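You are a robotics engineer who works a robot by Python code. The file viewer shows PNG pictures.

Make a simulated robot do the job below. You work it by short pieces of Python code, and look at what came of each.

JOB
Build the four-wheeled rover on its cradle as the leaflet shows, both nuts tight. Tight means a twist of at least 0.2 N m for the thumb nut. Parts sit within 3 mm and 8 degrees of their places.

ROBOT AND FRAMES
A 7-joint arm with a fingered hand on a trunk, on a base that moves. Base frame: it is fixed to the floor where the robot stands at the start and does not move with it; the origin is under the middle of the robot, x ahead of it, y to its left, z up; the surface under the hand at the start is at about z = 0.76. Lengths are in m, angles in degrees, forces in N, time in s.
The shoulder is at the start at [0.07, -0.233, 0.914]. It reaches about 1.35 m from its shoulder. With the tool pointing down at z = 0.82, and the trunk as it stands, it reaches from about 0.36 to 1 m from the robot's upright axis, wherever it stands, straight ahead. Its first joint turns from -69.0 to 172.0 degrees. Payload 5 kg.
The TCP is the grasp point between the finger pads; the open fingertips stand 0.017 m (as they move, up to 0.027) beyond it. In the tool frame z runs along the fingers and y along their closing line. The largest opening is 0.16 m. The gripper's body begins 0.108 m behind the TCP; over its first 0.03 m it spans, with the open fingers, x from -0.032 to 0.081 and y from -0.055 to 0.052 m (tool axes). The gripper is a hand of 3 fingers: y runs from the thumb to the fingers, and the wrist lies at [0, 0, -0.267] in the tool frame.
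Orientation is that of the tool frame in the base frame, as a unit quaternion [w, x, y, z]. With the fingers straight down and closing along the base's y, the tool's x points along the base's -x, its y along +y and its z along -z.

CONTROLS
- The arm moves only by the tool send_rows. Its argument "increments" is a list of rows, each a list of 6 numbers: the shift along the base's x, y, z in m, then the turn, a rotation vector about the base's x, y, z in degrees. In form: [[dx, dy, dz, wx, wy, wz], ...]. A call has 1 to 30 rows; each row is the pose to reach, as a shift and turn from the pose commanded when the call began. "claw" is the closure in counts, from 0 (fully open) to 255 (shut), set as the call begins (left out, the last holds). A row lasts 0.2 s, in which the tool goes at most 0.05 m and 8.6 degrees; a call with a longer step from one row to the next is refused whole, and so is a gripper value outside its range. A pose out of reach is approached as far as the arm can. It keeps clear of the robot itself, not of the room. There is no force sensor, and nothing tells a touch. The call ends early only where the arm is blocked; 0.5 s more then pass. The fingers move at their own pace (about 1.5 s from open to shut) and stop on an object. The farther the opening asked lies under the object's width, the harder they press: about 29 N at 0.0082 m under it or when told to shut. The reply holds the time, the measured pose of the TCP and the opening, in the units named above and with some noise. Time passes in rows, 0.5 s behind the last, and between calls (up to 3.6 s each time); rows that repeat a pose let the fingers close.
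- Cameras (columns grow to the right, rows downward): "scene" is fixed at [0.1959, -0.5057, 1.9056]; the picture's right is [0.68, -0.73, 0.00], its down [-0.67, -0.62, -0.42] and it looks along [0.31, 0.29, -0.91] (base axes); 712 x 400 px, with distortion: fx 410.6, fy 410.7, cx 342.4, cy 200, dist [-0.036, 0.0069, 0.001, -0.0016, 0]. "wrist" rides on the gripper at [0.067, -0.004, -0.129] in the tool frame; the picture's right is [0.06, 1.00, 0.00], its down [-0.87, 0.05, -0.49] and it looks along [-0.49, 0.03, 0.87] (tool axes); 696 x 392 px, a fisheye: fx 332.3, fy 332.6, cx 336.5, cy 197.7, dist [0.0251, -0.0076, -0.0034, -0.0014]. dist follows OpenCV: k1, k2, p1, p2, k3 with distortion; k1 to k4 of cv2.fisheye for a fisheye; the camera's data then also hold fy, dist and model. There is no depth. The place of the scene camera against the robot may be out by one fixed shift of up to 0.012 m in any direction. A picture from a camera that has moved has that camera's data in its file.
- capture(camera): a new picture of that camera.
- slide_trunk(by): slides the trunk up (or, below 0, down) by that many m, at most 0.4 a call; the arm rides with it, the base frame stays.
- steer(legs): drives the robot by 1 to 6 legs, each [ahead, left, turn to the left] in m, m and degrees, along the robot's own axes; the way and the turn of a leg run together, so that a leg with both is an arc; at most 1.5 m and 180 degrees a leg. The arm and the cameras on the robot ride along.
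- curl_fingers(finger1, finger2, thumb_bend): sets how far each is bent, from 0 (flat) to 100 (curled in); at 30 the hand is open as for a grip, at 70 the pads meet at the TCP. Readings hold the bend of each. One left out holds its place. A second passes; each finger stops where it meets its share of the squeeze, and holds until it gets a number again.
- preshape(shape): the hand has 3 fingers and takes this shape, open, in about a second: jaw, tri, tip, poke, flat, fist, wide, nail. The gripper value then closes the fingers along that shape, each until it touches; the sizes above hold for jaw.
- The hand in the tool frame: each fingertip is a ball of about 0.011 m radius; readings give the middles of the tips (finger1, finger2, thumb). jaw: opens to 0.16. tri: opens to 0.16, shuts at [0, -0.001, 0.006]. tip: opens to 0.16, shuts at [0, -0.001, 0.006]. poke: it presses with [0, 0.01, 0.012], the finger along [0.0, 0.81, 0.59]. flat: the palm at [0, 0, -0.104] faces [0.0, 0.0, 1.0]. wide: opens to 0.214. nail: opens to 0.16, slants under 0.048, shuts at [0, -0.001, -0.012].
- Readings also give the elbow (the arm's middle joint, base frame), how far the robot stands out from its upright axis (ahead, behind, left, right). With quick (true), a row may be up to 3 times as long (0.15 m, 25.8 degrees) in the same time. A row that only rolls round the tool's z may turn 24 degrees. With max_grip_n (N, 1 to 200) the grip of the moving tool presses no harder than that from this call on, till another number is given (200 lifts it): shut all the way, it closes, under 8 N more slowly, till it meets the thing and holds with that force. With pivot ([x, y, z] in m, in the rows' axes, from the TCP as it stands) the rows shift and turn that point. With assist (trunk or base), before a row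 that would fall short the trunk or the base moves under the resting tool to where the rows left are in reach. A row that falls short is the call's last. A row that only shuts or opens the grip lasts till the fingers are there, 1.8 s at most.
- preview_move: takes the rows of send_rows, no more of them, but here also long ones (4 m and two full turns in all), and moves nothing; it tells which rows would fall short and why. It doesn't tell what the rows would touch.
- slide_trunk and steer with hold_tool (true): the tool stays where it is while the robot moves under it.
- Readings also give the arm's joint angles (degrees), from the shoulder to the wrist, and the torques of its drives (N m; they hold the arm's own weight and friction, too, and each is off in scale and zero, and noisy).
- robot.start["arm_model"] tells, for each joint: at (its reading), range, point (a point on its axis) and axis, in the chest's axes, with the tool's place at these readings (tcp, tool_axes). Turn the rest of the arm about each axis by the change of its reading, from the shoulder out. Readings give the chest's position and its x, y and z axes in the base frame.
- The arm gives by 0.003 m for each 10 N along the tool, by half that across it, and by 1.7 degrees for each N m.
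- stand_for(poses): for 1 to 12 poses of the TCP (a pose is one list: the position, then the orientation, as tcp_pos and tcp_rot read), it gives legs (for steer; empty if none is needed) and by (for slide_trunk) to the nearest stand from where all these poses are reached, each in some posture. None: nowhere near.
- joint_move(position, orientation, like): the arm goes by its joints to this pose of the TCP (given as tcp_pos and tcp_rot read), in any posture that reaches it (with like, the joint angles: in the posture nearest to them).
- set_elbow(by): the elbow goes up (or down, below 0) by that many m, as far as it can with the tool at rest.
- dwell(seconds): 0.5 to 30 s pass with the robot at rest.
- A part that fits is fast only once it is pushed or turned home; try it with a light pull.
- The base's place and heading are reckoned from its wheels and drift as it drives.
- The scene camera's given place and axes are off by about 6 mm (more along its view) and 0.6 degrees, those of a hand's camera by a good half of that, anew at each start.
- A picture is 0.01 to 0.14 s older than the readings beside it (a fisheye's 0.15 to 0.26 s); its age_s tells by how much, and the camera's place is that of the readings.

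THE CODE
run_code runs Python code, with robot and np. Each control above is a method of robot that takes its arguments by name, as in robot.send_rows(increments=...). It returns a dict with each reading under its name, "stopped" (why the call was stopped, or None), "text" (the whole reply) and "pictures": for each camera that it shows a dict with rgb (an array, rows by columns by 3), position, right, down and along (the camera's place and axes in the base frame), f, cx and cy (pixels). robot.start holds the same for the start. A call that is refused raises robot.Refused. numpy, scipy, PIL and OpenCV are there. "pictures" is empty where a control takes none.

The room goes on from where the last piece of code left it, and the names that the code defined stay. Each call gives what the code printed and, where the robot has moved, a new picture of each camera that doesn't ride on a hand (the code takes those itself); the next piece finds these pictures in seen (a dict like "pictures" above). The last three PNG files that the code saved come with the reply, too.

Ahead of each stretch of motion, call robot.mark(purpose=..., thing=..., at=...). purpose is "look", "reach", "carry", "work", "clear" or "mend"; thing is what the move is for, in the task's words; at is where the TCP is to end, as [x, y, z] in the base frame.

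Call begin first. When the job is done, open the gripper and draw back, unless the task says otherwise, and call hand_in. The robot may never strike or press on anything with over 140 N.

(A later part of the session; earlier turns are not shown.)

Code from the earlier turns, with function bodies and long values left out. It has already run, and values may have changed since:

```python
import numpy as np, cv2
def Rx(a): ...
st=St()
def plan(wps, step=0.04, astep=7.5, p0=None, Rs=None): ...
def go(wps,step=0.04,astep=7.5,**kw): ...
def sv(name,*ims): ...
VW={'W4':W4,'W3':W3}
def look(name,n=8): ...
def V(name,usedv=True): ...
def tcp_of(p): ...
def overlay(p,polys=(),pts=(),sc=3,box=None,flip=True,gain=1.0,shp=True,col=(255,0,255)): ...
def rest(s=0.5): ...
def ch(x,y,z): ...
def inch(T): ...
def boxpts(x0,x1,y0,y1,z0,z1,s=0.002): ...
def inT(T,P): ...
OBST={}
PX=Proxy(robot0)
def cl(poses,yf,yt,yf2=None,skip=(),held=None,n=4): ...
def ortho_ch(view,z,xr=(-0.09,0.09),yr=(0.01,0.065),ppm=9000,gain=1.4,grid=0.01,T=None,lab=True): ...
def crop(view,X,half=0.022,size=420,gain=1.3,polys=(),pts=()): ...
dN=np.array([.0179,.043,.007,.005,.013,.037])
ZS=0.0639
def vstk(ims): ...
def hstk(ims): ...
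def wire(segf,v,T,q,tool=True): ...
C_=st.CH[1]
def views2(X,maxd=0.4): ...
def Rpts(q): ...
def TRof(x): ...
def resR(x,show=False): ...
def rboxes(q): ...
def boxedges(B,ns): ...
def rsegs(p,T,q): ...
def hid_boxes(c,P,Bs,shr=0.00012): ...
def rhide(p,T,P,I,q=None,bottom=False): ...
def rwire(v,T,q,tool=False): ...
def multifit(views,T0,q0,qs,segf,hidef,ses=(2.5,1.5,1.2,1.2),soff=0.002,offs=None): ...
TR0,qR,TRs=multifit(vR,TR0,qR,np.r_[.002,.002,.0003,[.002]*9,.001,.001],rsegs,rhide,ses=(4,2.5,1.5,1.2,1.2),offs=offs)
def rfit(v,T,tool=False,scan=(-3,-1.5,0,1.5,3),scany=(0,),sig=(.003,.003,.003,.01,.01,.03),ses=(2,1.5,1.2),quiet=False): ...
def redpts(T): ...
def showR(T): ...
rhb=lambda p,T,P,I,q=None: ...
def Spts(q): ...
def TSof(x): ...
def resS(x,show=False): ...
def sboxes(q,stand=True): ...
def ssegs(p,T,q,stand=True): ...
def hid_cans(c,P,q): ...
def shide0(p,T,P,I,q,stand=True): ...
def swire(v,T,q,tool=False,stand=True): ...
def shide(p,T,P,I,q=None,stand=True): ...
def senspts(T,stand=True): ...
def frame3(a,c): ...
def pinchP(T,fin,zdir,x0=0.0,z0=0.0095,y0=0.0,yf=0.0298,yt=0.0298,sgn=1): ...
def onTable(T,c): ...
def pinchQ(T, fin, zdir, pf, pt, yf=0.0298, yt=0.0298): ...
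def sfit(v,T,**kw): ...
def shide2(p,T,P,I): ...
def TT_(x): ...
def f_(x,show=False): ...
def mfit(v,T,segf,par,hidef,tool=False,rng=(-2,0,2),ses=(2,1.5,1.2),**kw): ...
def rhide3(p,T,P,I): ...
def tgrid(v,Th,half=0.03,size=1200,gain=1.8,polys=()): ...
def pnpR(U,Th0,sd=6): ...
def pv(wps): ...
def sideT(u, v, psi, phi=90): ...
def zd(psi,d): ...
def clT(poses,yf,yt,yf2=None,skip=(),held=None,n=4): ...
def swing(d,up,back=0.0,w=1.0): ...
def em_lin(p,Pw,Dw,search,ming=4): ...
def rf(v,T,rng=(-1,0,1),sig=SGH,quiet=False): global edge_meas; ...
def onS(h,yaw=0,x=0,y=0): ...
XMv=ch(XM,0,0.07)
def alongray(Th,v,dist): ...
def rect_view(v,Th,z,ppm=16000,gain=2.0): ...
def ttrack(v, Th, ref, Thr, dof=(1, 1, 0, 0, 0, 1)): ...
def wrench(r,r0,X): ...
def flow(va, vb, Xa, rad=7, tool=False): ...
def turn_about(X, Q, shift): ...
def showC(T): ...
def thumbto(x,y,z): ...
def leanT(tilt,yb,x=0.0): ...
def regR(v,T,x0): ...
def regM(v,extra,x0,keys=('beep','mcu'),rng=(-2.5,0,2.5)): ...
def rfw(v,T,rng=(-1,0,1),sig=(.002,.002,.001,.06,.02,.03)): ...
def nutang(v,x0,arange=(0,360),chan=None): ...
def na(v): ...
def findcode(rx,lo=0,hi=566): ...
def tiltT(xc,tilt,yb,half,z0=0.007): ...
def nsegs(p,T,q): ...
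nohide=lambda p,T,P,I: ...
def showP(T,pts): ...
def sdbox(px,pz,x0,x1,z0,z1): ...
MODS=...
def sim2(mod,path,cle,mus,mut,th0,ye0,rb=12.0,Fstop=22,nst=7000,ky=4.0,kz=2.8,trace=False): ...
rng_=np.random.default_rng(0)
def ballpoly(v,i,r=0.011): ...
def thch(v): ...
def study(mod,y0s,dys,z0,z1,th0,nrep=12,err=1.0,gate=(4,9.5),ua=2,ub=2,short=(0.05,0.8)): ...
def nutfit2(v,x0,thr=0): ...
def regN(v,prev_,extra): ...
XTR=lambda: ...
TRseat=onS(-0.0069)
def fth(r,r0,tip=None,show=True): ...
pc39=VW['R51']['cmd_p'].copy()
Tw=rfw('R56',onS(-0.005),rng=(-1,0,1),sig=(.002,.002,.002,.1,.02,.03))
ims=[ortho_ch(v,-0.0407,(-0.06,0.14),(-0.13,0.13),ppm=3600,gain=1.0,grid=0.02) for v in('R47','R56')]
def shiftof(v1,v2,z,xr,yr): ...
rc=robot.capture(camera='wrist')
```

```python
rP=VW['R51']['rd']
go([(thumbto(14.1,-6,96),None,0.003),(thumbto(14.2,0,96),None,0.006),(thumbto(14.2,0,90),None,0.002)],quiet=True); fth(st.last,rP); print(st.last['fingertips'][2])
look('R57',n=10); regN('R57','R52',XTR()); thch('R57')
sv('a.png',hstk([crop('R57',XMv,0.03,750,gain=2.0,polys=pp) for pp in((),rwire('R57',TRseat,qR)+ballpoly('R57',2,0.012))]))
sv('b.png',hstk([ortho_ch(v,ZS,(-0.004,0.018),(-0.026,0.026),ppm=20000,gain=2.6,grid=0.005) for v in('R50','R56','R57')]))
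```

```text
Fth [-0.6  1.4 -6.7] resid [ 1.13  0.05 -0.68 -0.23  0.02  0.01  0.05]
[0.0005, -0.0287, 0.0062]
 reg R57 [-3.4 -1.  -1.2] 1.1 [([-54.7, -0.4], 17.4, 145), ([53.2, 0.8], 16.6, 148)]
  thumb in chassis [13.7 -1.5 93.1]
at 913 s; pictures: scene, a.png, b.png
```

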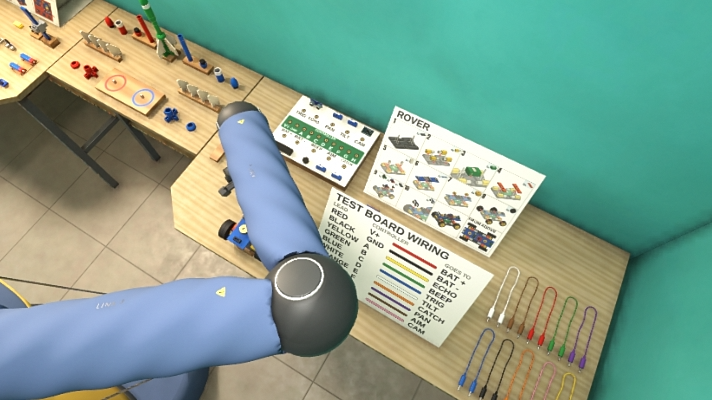

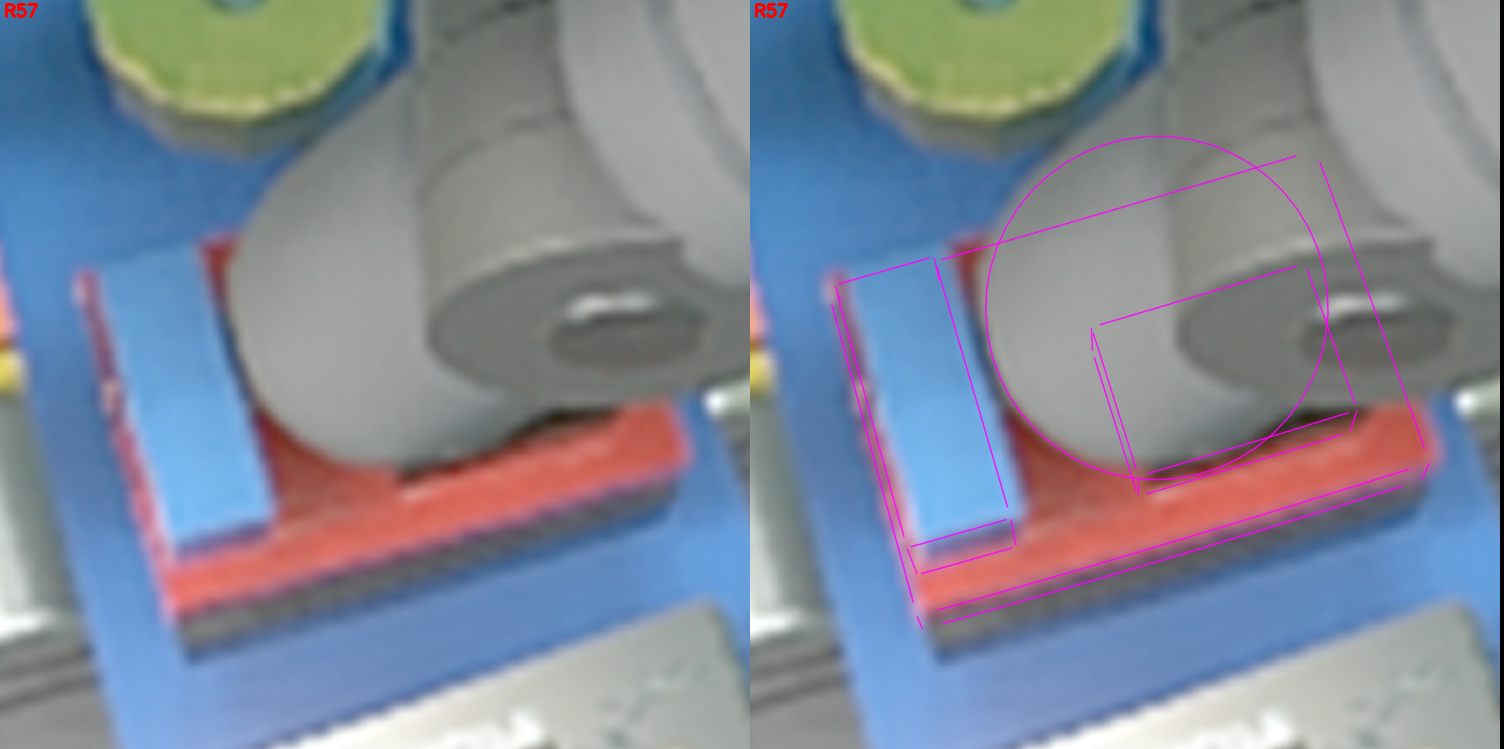

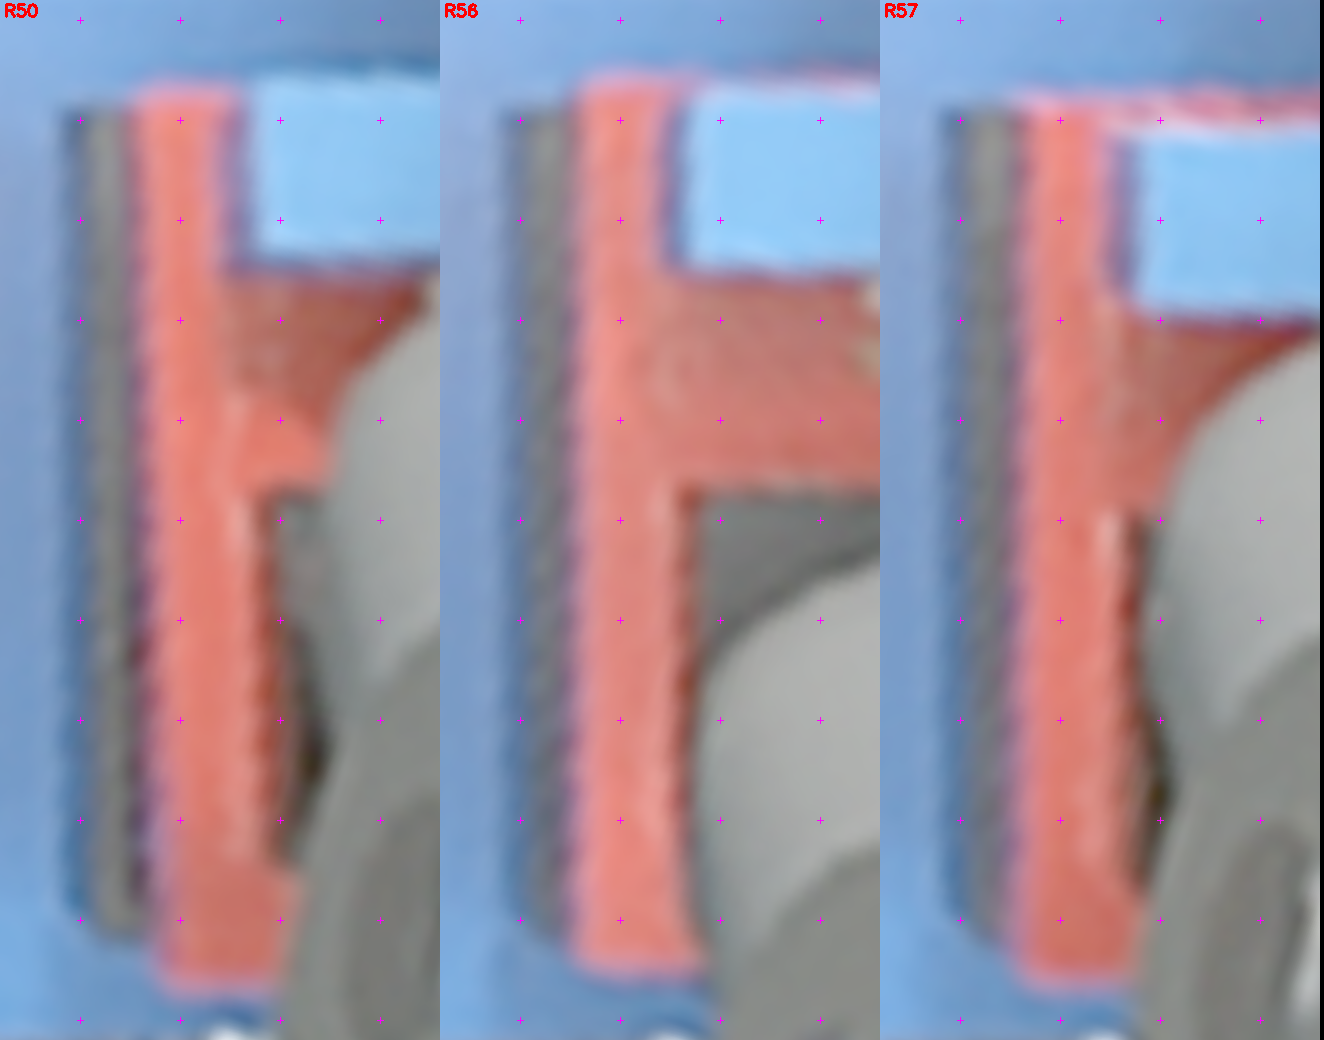

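```python
p0_=st.p.copy()
go([(p0_+C_@[0,0.0008,-0.0036],None,0.0013)],quiet=True); F_=fth(st.last,rP); print(np.round(C_.T@(np.array(st.last['tcp_pos'])-np.array(VW['R57']['rd']['tcp_pos']))*1000,1))
for k in (1,2,3,4):
    if F_[2]<-19: break
    go([(p0_+C_@[0,0.0008,-0.0036-0.0015*k],None,0.0016)],quiet=True); F_=fth(st.last,rP); print(np.round(C_.T@(np.array(st.last['tcp_pos'])-np.array(VW['R57']['rd']['tcp_pos']))*1000,1))
look('R58',n=10); regN('R58','R57',XTR()); thch('R58')
sv('a.png',hstk([crop('R58',XMv,0.03,750,gain=2.0,polys=pp) for pp in((),rwire('R58',TRseat,qR)+ballpoly('R58',2,0.012))]))
sv('b.png',hstk([ortho_ch(v,ZS,(-0.004,0.018),(-0.026,0.026),ppm=20000,gain=2.6,grid=0.005) for v in('R56','R57','R58')]))
```

```text
Fth [-1.   2.4 -7.9] resid [ 0.75 -0.02 -0.39  0.27  0.01 -0.04  0.09]
[ 0.5 -1.  -3.2]
  Fth [  2.2   2.9 -14.5] resid [ 0.64  0.   -0.4  -0.21  0.01  0.01  0.06]
[ 0.5 -0.9 -3.6]
  Fth [  3.1   2.8 -15.3] resid [ 0.63  0.17 -0.43 -0.41  0.02  0.03  0.03]
[ 0.3 -2.  -3.1]
  Fth [  4.3   3.4 -19.2] resid [ 0.25  0.28 -0.24 -0.61  0.01  0.05 -0.  ]
[ 0.2 -2.5 -3.6]
 reg R58 [-2.8  0.7 -1.5] 1.12 [([-54.7, -0.4], 17.0, 141), ([53.2, 0.8], 15.0, 143)]
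  thumb in chassis [14.  -1.2 89.9]
at 915 s; pictures: scene, a.png, b.png
```

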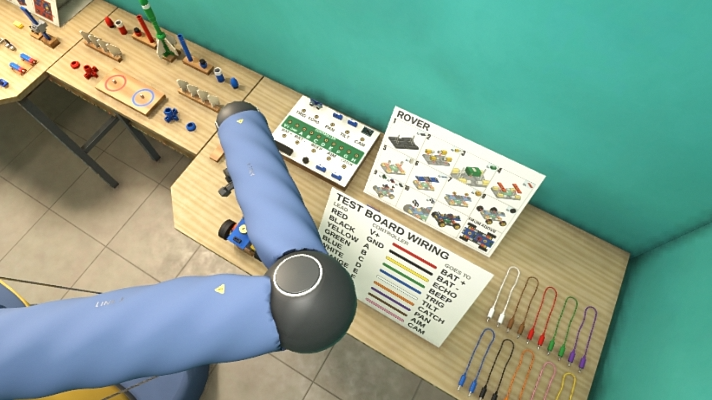

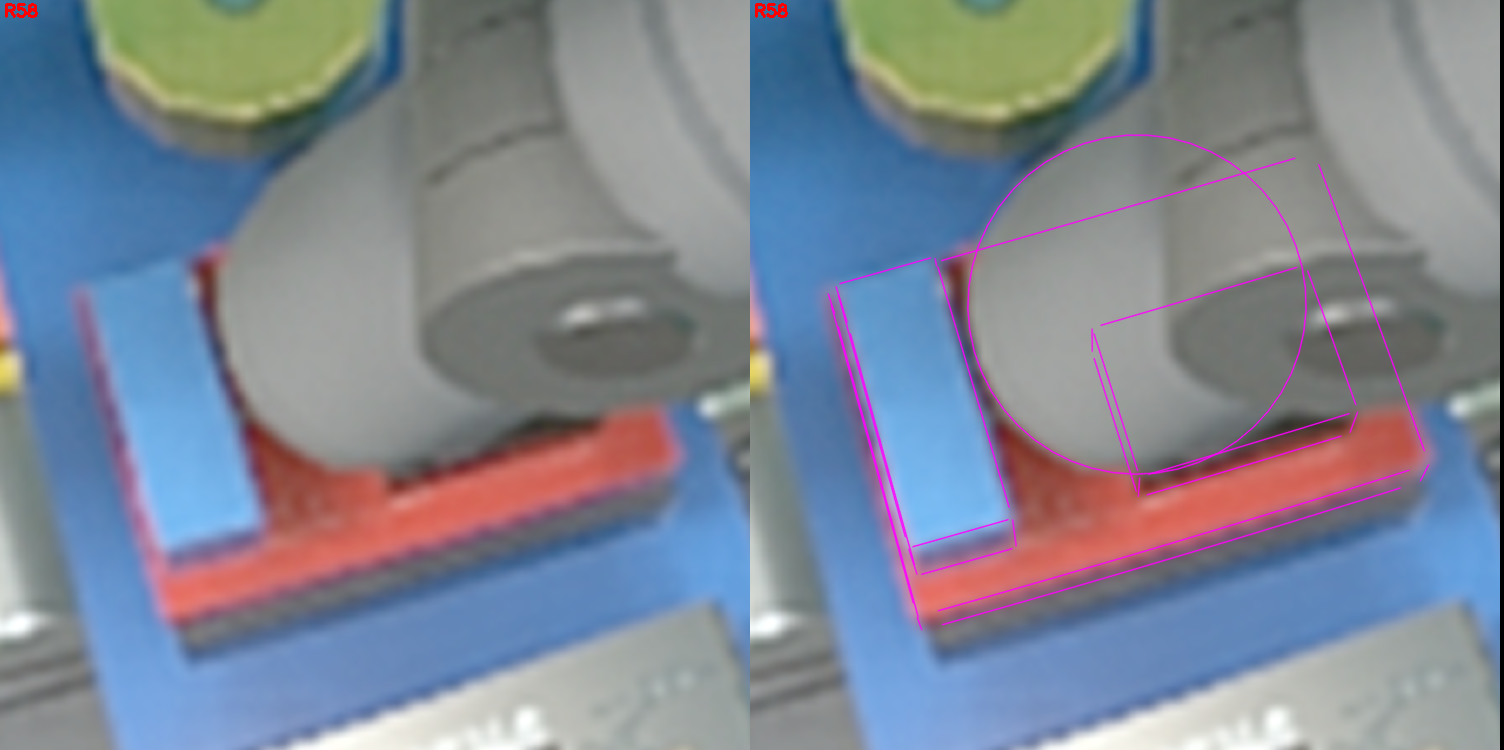

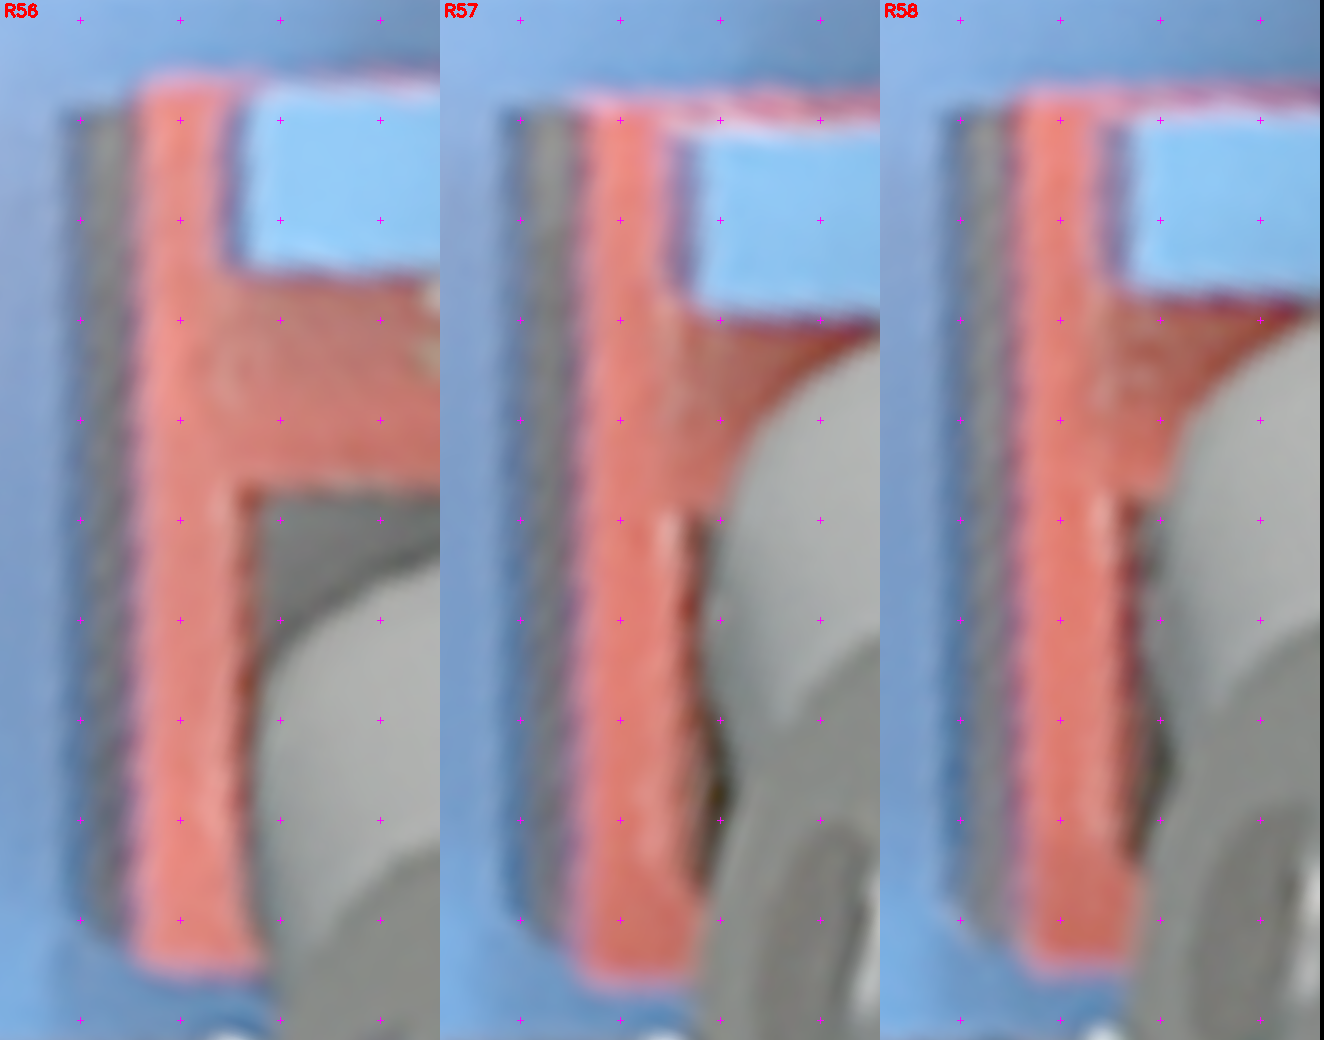

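```python
def study2(mod,paths,th0,nrep=24,ey=1.2,ez=1.2,gate=None,short=(0.02,0.3),cl_=(0.12,0.3),mut=(0.7,1.4),mus=(0.2,0.8),Fstop=22,nst=8000):
    n=len(paths)*nrep; T_=lambda a,b:np.tile(rng_.permutation(np.linspace(a,b,nrep)),len(paths)); cle=T_(*cl_); M=MODS[mod]; EY,EZ=T_(-ey,ey),T_(-ez,ez)
    ye=M['Lp']+cle+(M['L']-M['Lp'])/np.cos(np.radians(th0))-T_(*short); K=200; PY=[];PZ=[]
    for P in paths:
        P=np.array(P,float); s=np.r_[0,np.cumsum(np.linalg.norm(np.diff(P,axis=0),axis=1))]; q=np.linspace(0,s[-1],K+1); PY.append(np.interp(q,s,P[:,0])); PZ.append(np.interp(q,s,P[:,1])-63.9)
    PY,PZ=np.repeat(PY,nrep,0),np.repeat(PZ,nrep,0); ar=np.arange(n)
    def path(u):
        x=np.minimum(u*K+0*EY,K-1e-6); i=x.astype(int); f=x-i; return PY[ar,i]*(1-f)+PY[ar,i+1]*f+EY,PZ[ar,i]*(1-f)+PZ[ar,i+1]*f+EZ
    r=sim2(mod,path,cle,T_(*mus),T_(*mut),th0,ye,rb=12.7,ky=1.4,kz=2.3,gate=None if gate is None else T_(*gate),Fstop=Fstop,nst=nst)
    for j,P in enumerate(paths):
        sl=slice(j*nrep,(j+1)*nrep); bad=~r['ok'][sl]; print(P,'%d/%d'%(r['ok'][sl].sum(),nrep),'F%.0f Fy%+.0f'%(r['F'][sl].mean(),r['Fy'][sl].mean()),'fail tilts',np.round(np.sort(r['th'][sl][bad])[::max(1,bad.sum()//5)],0))
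    return r
PP_=[[(a,93),(a,zm),(a+d,zm-0.5),(a+d+e,73)] for a in(0,2,4) for d in(-3,-4.5) for zm in(88.5,87) for e in(0,1.5)]
r_=study2('nano',PP_,18)
```

```text
[(0, 93), (0, 88.5), (-3, 88.0), (-3, 73)] 16/24 F19 Fy+2 fail tilts [-10. -10.   8.   8.   8.   9.   9.   9.]
[(0, 93), (0, 88.5), (-3, 88.0), (-1.5, 73)] 17/24 F19 Fy+4 fail tilts [-10.   8.   8.   8.   9.   9.   9.]
[(0, 93), (0, 87), (-3, 86.5), (-3, 73)] 19/24 F19 Fy+2 fail tilts [7. 8. 8. 8. 9.]
[(0, 93), (0, 87), (-3, 86.5), (-1.5, 73)] 18/24 F19 Fy+4 fail tilts [7. 7. 8. 8. 8. 8.]
[(0, 93), (0, 88.5), (-4.5, 88.0), (-4.5, 73)] 0/24 F22 Fy-1 fail tilts [-10. -10.  10.  10.  10.  10.]
[(0, 93), (0, 88.5), (-4.5, 88.0), (-3.0, 73)] 0/24 F22 Fy-0 fail tilts [-10. -10.  10.  10.  10.  10.]
[(0, 93), (0, 87), (-4.5, 86.5), (-4.5, 73)] 0/24 F22 Fy+1 fail tilts [-10.  10.  10.  10.  10.  10.]
[(0, 93), (0, 87), (-4.5, 86.5), (-3.0, 73)] 0/24 F22 Fy+1 fail tilts [-10.  10.  10.  10.  10.  10.]
[(2, 93), (2, 88.5), (-1, 88.0), (-1, 73)] 4/24 F21 Fy-0 fail tilts [-10. -10. -10. -10. -10.]
[(2, 93), (2, 88.5), (-1, 88.0), (0.5, 73)] 5/24 F21 Fy+1 fail tilts [-11. -11. -10. -10. -10. -10.   8.]
[(2, 93), (2, 87), (-1, 86.5), (-1, 73)] 8/24 F20 Fy+1 fail tilts [-10. -10. -10. -10. -10.   8.]
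[(2, 93), (2, 87), (-1, 86.5), (0.5, 73)] 8/24 F21 Fy+2 fail tilts [-11. -10. -10. -10. -10.   8.]
[(2, 93), (2, 88.5), (-2.5, 88.0), (-2.5, 73)] 0/24 F22 Fy-1 fail tilts [-11. -11. -10. -10. -10. -10.]
[(2, 93), (2, 88.5), (-2.5, 88.0), (-1.0, 73)] 0/24 F22 Fy-1 fail tilts [-11. -10. -10. -10. -10. -10.]
[(2, 93), (2, 87), (-2.5, 86.5), (-2.5, 73)] 0/24 F22 Fy-1 fail tilts [-11. -11. -10. -10. -10.  10.]
[(2, 93), (2, 87), (-2.5, 86.5), (-1.0, 73)] 0/24 F22 Fy-0 fail tilts [-11. -11. -10. -10. -10.  10.]
[(4, 93), (4, 88.5), (1, 88.0), (1, 73)] 0/24 F22 Fy+0 fail tilts [-12. -10. -10. -10. -10. -10.]
[(4, 93), (4, 88.5), (1, 88.0), (2.5, 73)] 0/24 F22 Fy+1 fail tilts [-12. -10. -10. -10. -10. -10.]
[(4, 93), (4, 87), (1, 86.5), (1, 73)] 0/24 F22 Fy+0 fail tilts [-10. -10. -10. -10. -10. -10.]
[(4, 93), (4, 87), (1, 86.5), (2.5, 73)] 0/24 F22 Fy+1 fail tilts [-10. -10. -10. -10. -10. -10.]
[(4, 93), (4, 88.5), (-0.5, 88.0), (-0.5, 73)] 0/24 F22 Fy+0 fail tilts [-11. -11. -11. -11. -11. -11.]
[(4, 93), (4, 88.5), (-0.5, 88.0), (1.0, 73)] 0/24 F22 Fy+1 fail tilts [-11. -11. -11. -11. -11. -11.]
[(4, 93), (4, 87), (-0.5, 86.5), (-0.5, 73)] 0/24 F22 Fy+0 fail tilts [-11. -11. -11. -11. -11. -11.]
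[(4, 93), (4, 87), (-0.5, 86.5), (1.0, 73)] 0/24 F22 Fy+1 fail tilts [-11. -11. -11. -11. -11. -11.]
at 915 s; pictures: none, as the robot has not moved
```

```python
PP_=[[(a,94),(a,zm),(a+d,zm-dz),(a+d+e,73)] for a in(-0.5,-1.5,-3) for d,e in((-1,0),(-2,0),(-2,1.5),(-3,2)) for zm,dz in((89,1),(88,3))]
r_=study2('nano',PP_,18,ez=1.0)
```

```text
[(-0.5, 94), (-0.5, 89), (-1.5, 88), (-1.5, 73)] 22/24 F20 Fy+4 fail tilts [4. 4.]
[(-0.5, 94), (-0.5, 88), (-1.5, 85), (-1.5, 73)] 14/24 F20 Fy+3 fail tilts [-10. -10. -10. -10. -10.]
[(-0.5, 94), (-0.5, 89), (-2.5, 88), (-2.5, 73)] 18/24 F19 Fy+3 fail tilts [6. 6. 6. 6. 6. 7.]
[(-0.5, 94), (-0.5, 88), (-2.5, 85), (-2.5, 73)] 21/24 F19 Fy+3 fail tilts [-10. -10.   5.]
[(-0.5, 94), (-0.5, 89), (-2.5, 88), (-1.0, 73)] 18/24 F20 Fy+5 fail tilts [6. 6. 6. 6. 6. 7.]
[(-0.5, 94), (-0.5, 88), (-2.5, 85), (-1.0, 73)] 19/24 F20 Fy+4 fail tilts [-10. -10.   4.   4.   5.]
[(-0.5, 94), (-0.5, 89), (-3.5, 88), (-1.5, 73)] 17/24 F20 Fy+4 fail tilts [-10.   8.   8.   8.   8.   8.   9.]
[(-0.5, 94), (-0.5, 88), (-3.5, 85), (-1.5, 73)] 17/24 F20 Fy+4 fail tilts [6. 6. 6. 7. 7. 7. 7.]
[(-1.5, 94), (-1.5, 89), (-2.5, 88), (-2.5, 73)] 17/24 F21 Fy+4 fail tilts [3. 4. 4. 4. 4. 4. 5.]
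[(-1.5, 94), (-1.5, 88), (-2.5, 85), (-2.5, 73)] 12/24 F20 Fy+3 fail tilts [-10. -10. -10. -10.   3.   4.]
[(-1.5, 94), (-1.5, 89), (-3.5, 88), (-3.5, 73)] 17/24 F20 Fy+4 fail tilts [6. 6. 6. 6. 6. 7. 7.]
[(-1.5, 94), (-1.5, 88), (-3.5, 85), (-3.5, 73)] 19/24 F20 Fy+3 fail tilts [-9.  4.  4.  5.  5.]
[(-1.5, 94), (-1.5, 89), (-3.5, 88), (-2.0, 73)] 16/24 F21 Fy+5 fail tilts [6. 6. 6. 6. 6. 6. 6. 7.]
[(-1.5, 94), (-1.5, 88), (-3.5, 85), (-2.0, 73)] 15/24 F21 Fy+5 fail tilts [-9.  4.  4.  4.  4.  5.  5.  5.  6.]
[(-1.5, 94), (-1.5, 89), (-4.5, 88), (-2.5, 73)] 17/24 F20 Fy+5 fail tilts [8. 8. 9. 9. 9. 9. 9.]
[(-1.5, 94), (-1.5, 88), (-4.5, 85), (-2.5, 73)] 17/24 F20 Fy+4 fail tilts [6. 6. 7. 7. 7. 7. 8.]
[(-3, 94), (-3, 89), (-4, 88), (-4, 73)] 7/24 F22 Fy+4 fail tilts [3. 4. 4. 4. 5. 5.]
[(-3, 94), (-3, 88), (-4, 85), (-4, 73)] 8/24 F21 Fy+3 fail tilts [-10. -10. -10.   4.   5.   7.]
[(-3, 94), (-3, 89), (-5, 88), (-5, 73)] 12/24 F21 Fy+4 fail tilts [6. 7. 7. 7. 7. 7.]
[(-3, 94), (-3, 88), (-5, 85), (-5, 73)] 12/24 F21 Fy+3 fail tilts [5. 5. 5. 6. 6. 7.]
[(-3, 94), (-3, 89), (-5, 88), (-3.5, 73)] 11/24 F21 Fy+5 fail tilts [6. 6. 7. 7. 7. 7. 7.]
[(-3, 94), (-3, 88), (-5, 85), (-3.5, 73)] 10/24 F21 Fy+5 fail tilts [4. 5. 5. 5. 6. 6. 6.]
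[(-3, 94), (-3, 89), (-6, 88), (-4, 73)] 14/24 F21 Fy+5 fail tilts [8. 9. 9. 9. 9.]
[(-3, 94), (-3, 88), (-6, 85), (-4, 73)] 14/24 F21 Fy+5 fail tilts [7. 7. 7. 8. 8.]
at 915 s; pictures: none, as the robot has not moved
```

```python
OBST['red']=redpts(TRseat); TNc=tiltT(-0.0198,18,22.4,0.0215)
OBST['nano']=inT(TNc,np.r_[boxpts(-.009,.009,-.0215,.0215,.007,.012,.002),boxpts(-.004,.004,.013,.0225,.012,.016,.002)])
wps=[(thumbto(14.2,0.8,91),None,0.0045),(thumbto(12,0.5,98),None,0.008),(thumbto(-8,0,99),None,0.02),(thumbto(-19.3,0,94.5),None,0.012)]
t51,R51=tcp_of(V('R51')); tips_=st.last['fingertips']
c_=cl(plan([(w_[0]+t51-pc39,None,0.002) for w_ in wps[1:]],p0=wps[0][0]+t51-pc39,Rs=R51),tips_[0][1],0.0285,yf2=tips_[1][1],n=4); print(c_)
if c_[0][1]>0.8:
    PX.mark(purpose='mend',thing='Nano controller module, pressed home again',at=thumbto(-19.3,-1,82).tolist())
    go(wps,quiet=True); rest(); fth(st.last,rP); look('R59',n=16); rP=st.last; print(rP['fingertips'])
    regN('R59','R58',XTR()); thch('R59')
    sv('a.png',hstk([crop('R59',ch(0,0,0.07),0.04,750,gain=2.0,polys=pp) for pp in((),rwire('R59',TRseat,qR)+wire(nsegs,'R59',TNc,dN[:2],False)+ballpoly('R59',2,0.012))]))
```

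```text
[('nano', 6.2, 'thtip'), ('red', 6.8, 'thtip'), ('sock', 17.6, 'thtip'), ('nutN', 21.2, 'thtip')]
  Fth [-0.2  0.7 -2.1] resid [-0.02  0.22  0.02  0.14  0.   -0.01  0.02]
[[0.0154, 0.0617, 0.0062], [-0.0156, 0.0712, 0.0055], [0.0008, -0.0287, 0.0053]]
 reg R59 [-4.6 -0.9 -3. ] 1.07 [([-54.8, -0.5], 17.1, 180), ([53.3, 0.9], 17.2, 180)]
  thumb in chassis [-19.9  -2.1  94.2]
at 918 s; pictures: scene, a.png
```

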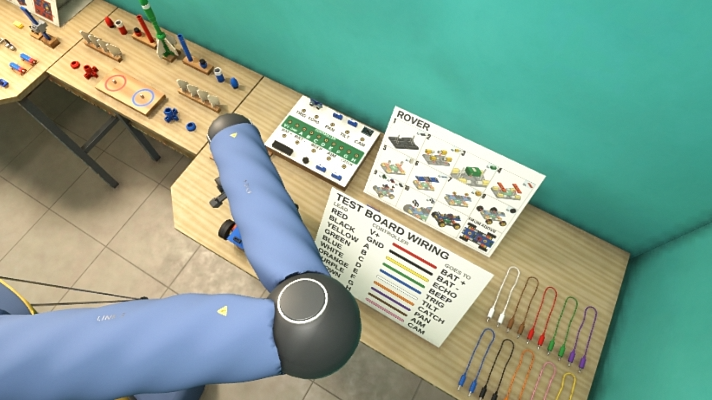

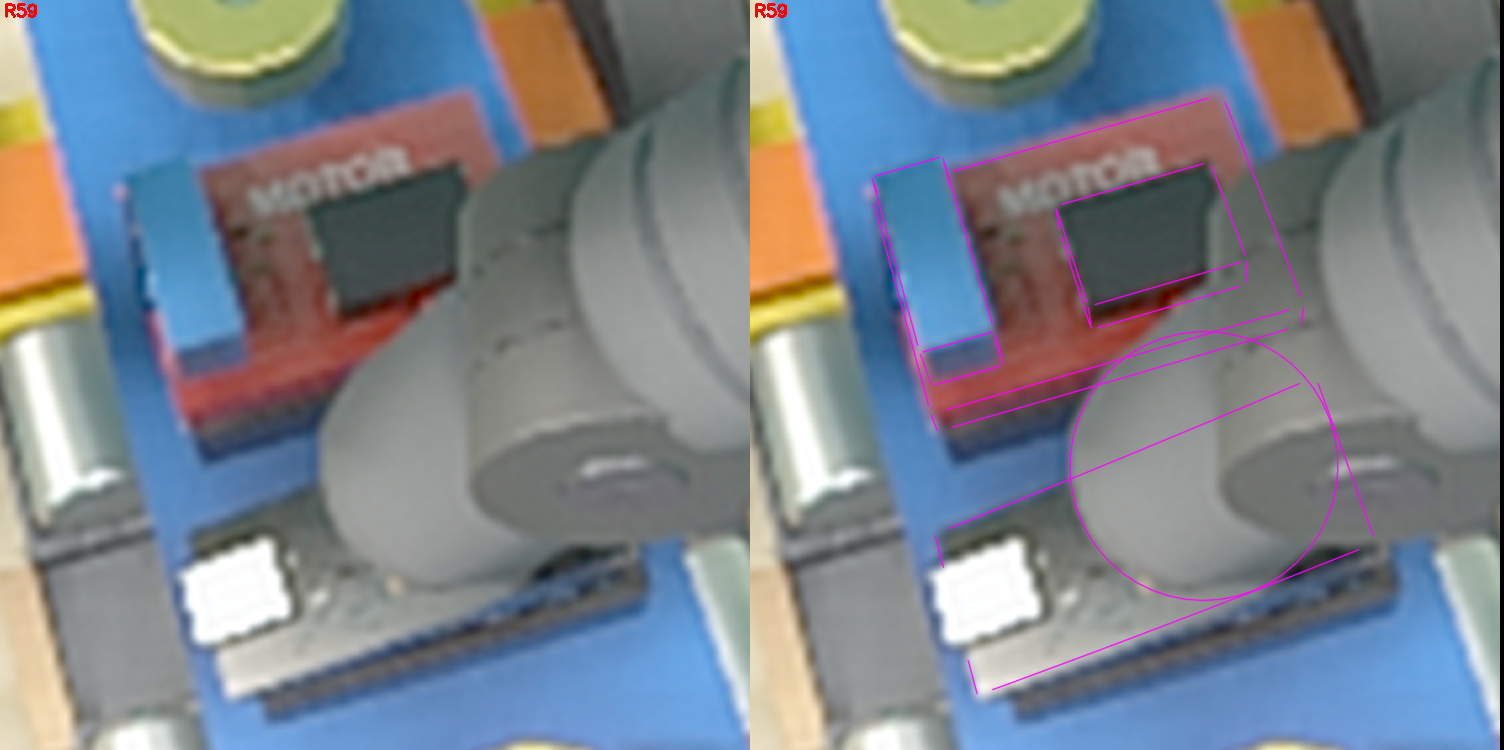

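```python
th39=thch('R59').copy(); pc39=st.p.copy()
go([(thumbto(-19.9,-0.6,92.5),None,0.0025),(thumbto(-19.9,-0.8,90.5),None,0.002),(thumbto(-19.9,-2.3,88.6),None,0.0013)],quiet=True); fth(st.last,rP); print(st.last['fingertips'][2])
look('R60',n=10); regN('R60','R59',XTR()); thch('R60')
XN=-0.0198
def nlev(h,tilt=0,y=0): return (ch(XN,y/1000,ZS+h/1000),C_@Rx(tilt))
TN_=mfit('R60',nlev(-1.5,-5),nsegs,dN[:2],nohide,sig=(.0005,.001,.002,.15,.02,.02)); print(inch(TN_))
sv('a.png',hstk([crop('R60',ch(XN,0,0.07),0.03,750,gain=2.0,polys=pp) for pp in((),wire(nsegs,'R60',TN_,dN[:2],False)+ballpoly('R60',2,0.012))]))
sv('b.png',hstk([ortho_ch(v,ZS,(-0.035,-0.005),(-0.028,0.028),ppm=16000,gain=1.8,grid=0.005) for v in('R59','R60')]))
```

```text
thumb in chassis [-19.9  -2.1  94.2]
  Fth [ 0.   2.1 -6. ] resid [-0.11  0.32  0.04 -0.14  0.01  0.01 -0.  ]
[-0.0003, -0.03, 0.0063]
 reg R60 [-2.8  0.3 -2.7] 1.11 [([-54.8, -0.5], 16.9, 180), ([53.3, 0.9], 16.8, 180)]
  thumb in chassis [-19.7  -1.4  92.2]
 fit R60 n 62 / 108 d [-0.  -0.1  0.2 17.3 -2.5  5.3] sd [ 0.29  0.11  1.13 44.98 18.19 10.33] edges [None, -0.06, -0.01, -0.02, 0.09]
(array([-21.3,   1.4,  63.1]), array([-0.21, -0.46,  0.92]))
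at 919 s; pictures: scene, a.png, b.png
```

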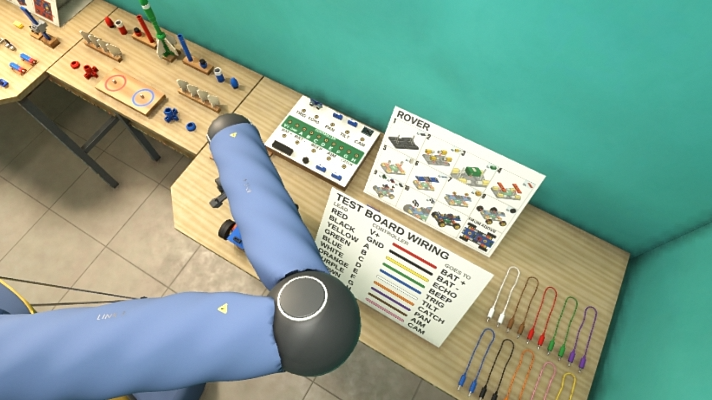

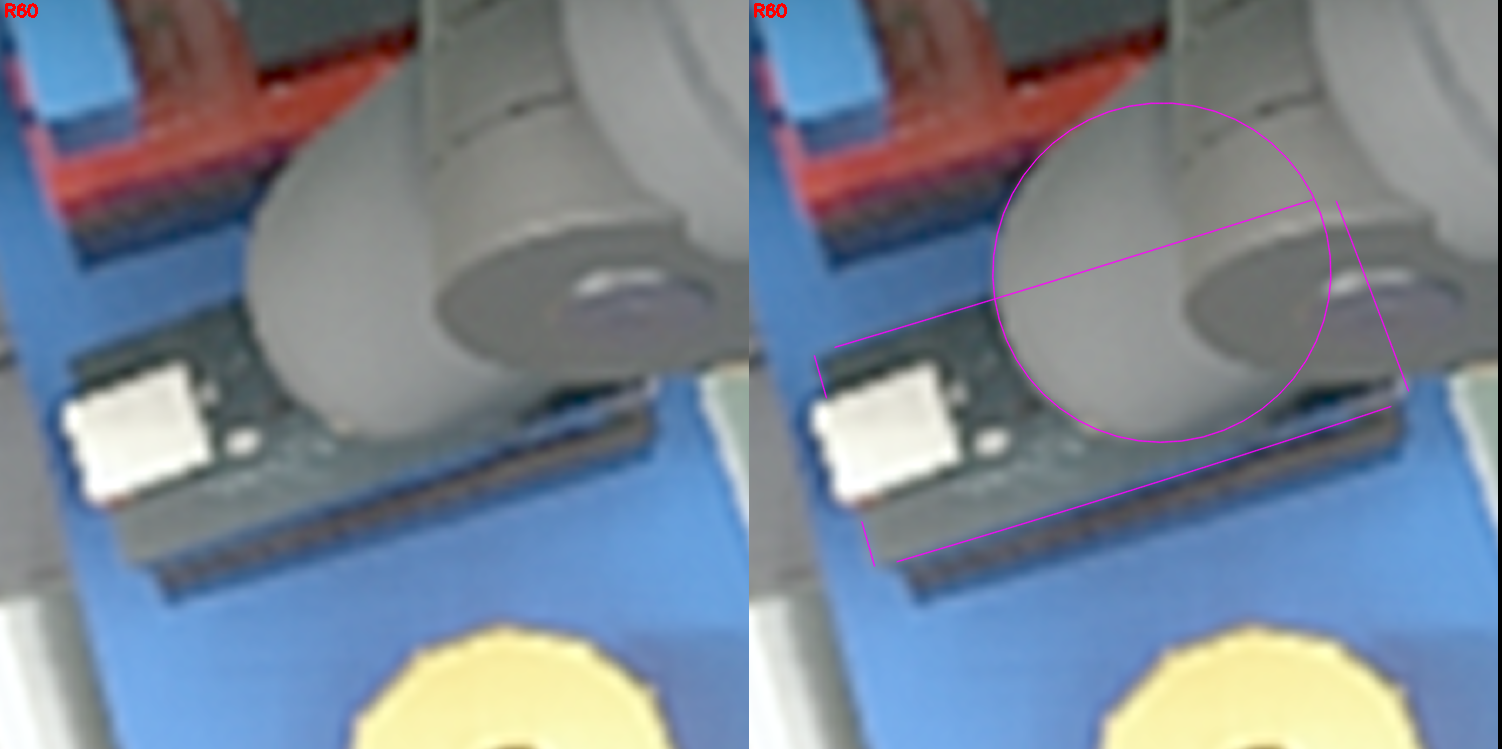

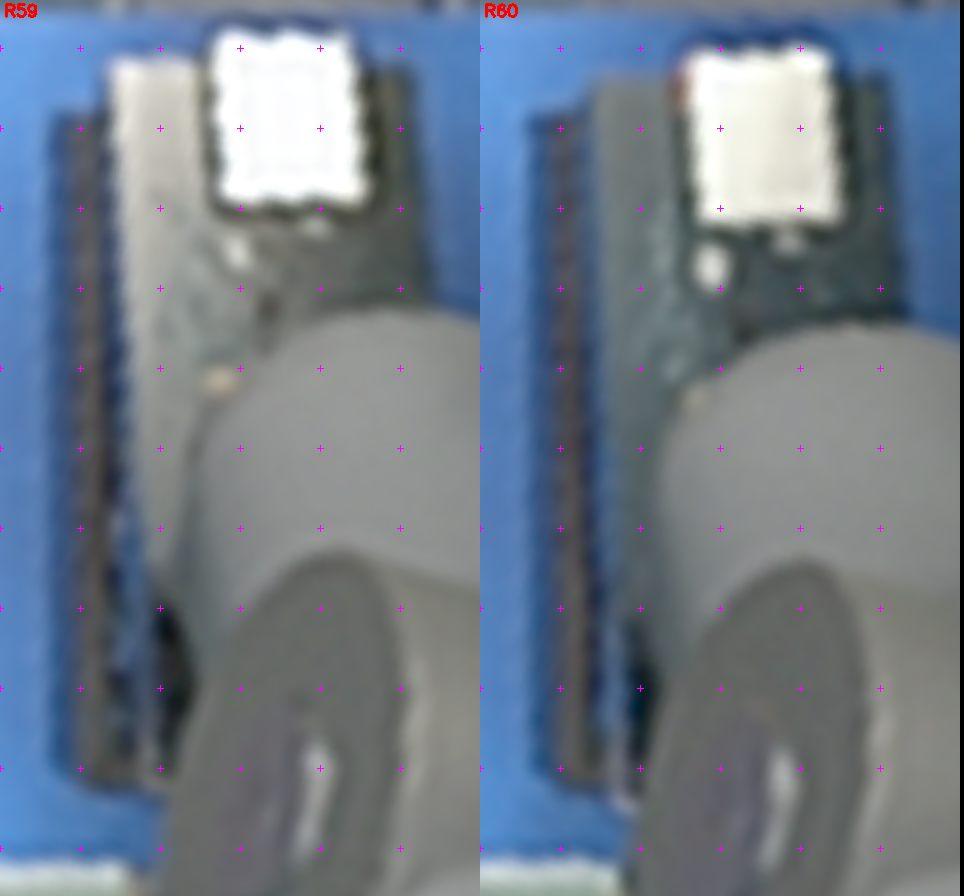

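```python
go([(st.p+C_@[0,-0.0032,0.0004],None,0.0016)],quiet=True); fth(st.last,rP); print(st.last['fingertips'][2])
look('R61',n=10); regN('R61','R60',XTR()); thch('R61')
sv('a.png',hstk([crop(v,ch(XN,0,0.07),0.03,750,gain=2.0) for v in('R60','R61')]))
sv('b.png',hstk([ortho_ch(v,ZS,(-0.035,-0.005),(-0.028,0.028),ppm=16000,gain=1.8,grid=0.005) for v in('R59','R60','R61')]))
```

```text
Fth [ 0.1  1.4 -2.7] resid [-0.61  0.61  0.38  0.41  0.   -0.02 -0.04]
[0.0, -0.0287, 0.0065]
 reg R61 [-2.9  2.  -1.8] 1.2 [([-54.8, -0.5], 17.9, 180), ([53.3, 0.9], 15.6, 180)]
  thumb in chassis [-19.8  -4.1  90.6]
at 920 s; pictures: scene, a.png, b.png
```

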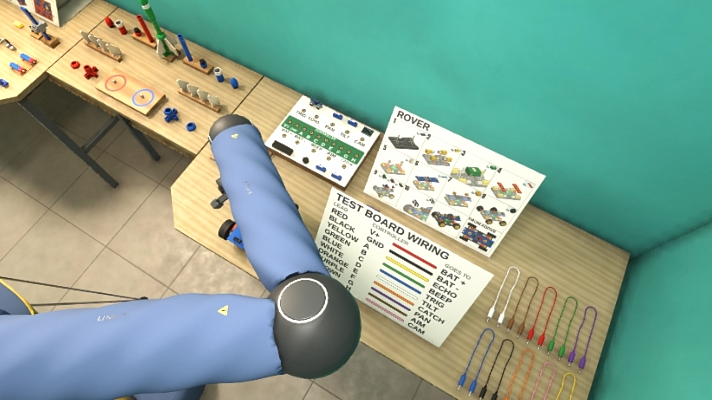

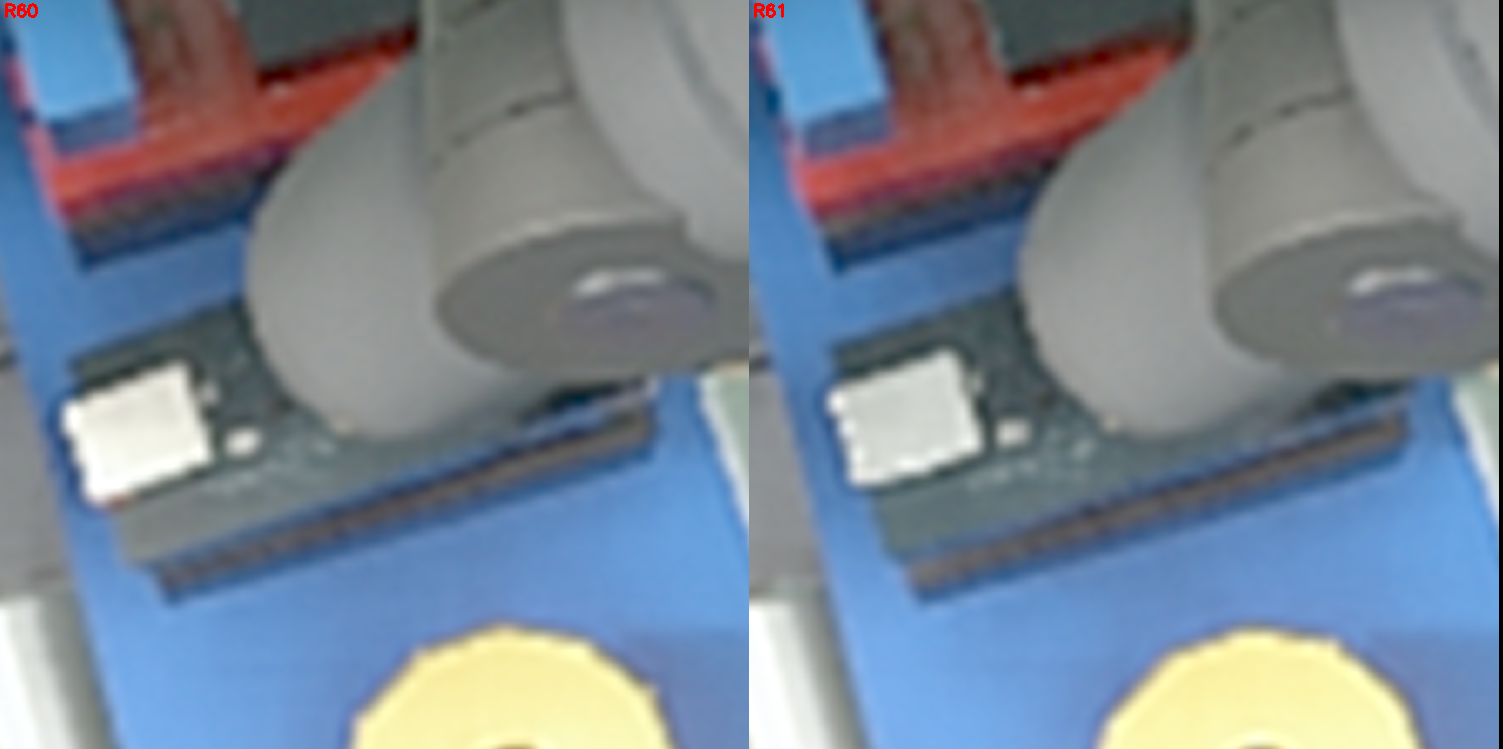

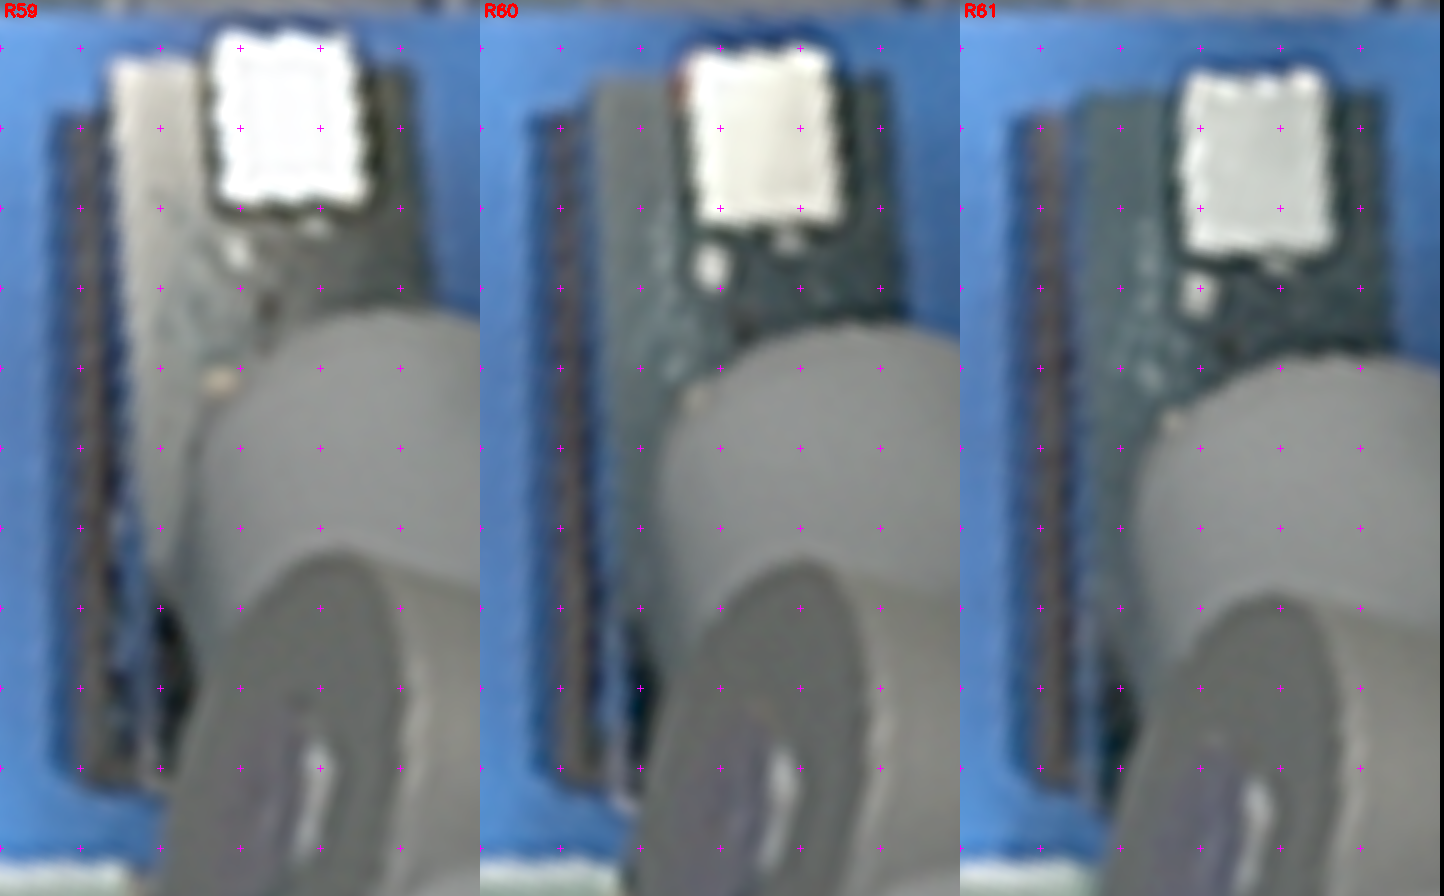

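```python
p0_=st.p.copy()
PX.mark(purpose='work',thing='Nano controller module, pressed home again',at=(p0_+C_@[0,0.001,-0.007]).tolist())
go([(p0_+C_@[0,-0.0006,-0.0018],None,0.001),(p0_+C_@[0,0.0007,-0.0055],None,0.0014)],quiet=True); F_=fth(st.last,rP); print(st.last['fingertips'][2])
look('R62',n=10); regN('R62','R61',XTR()); thch('R62')
sv('a.png',hstk([crop(v,ch(XN,0,0.07),0.03,750,gain=2.0) for v in('R61','R62')]))
sv('b.png',hstk([ortho_ch(v,ZS,(-0.035,-0.005),(-0.028,0.028),ppm=16000,gain=1.8,grid=0.005) for v in('R60','R61','R62')]))
```

```text
Fth [ -0.4   4.4 -10.4] resid [-0.4   0.04  0.22  0.06 -0.   -0.01  0.02]
[-0.0003, -0.0292, 0.0056]
 reg R62 [-3.3 -0.7 -3.3] 0.73 [([-54.6, -0.1], 17.4, 180), ([53.1, 0.5], 15.5, 180)]
  thumb in chassis [-18.9  -5.4  87.3]
at 921 s; pictures: scene, a.png, b.png
```

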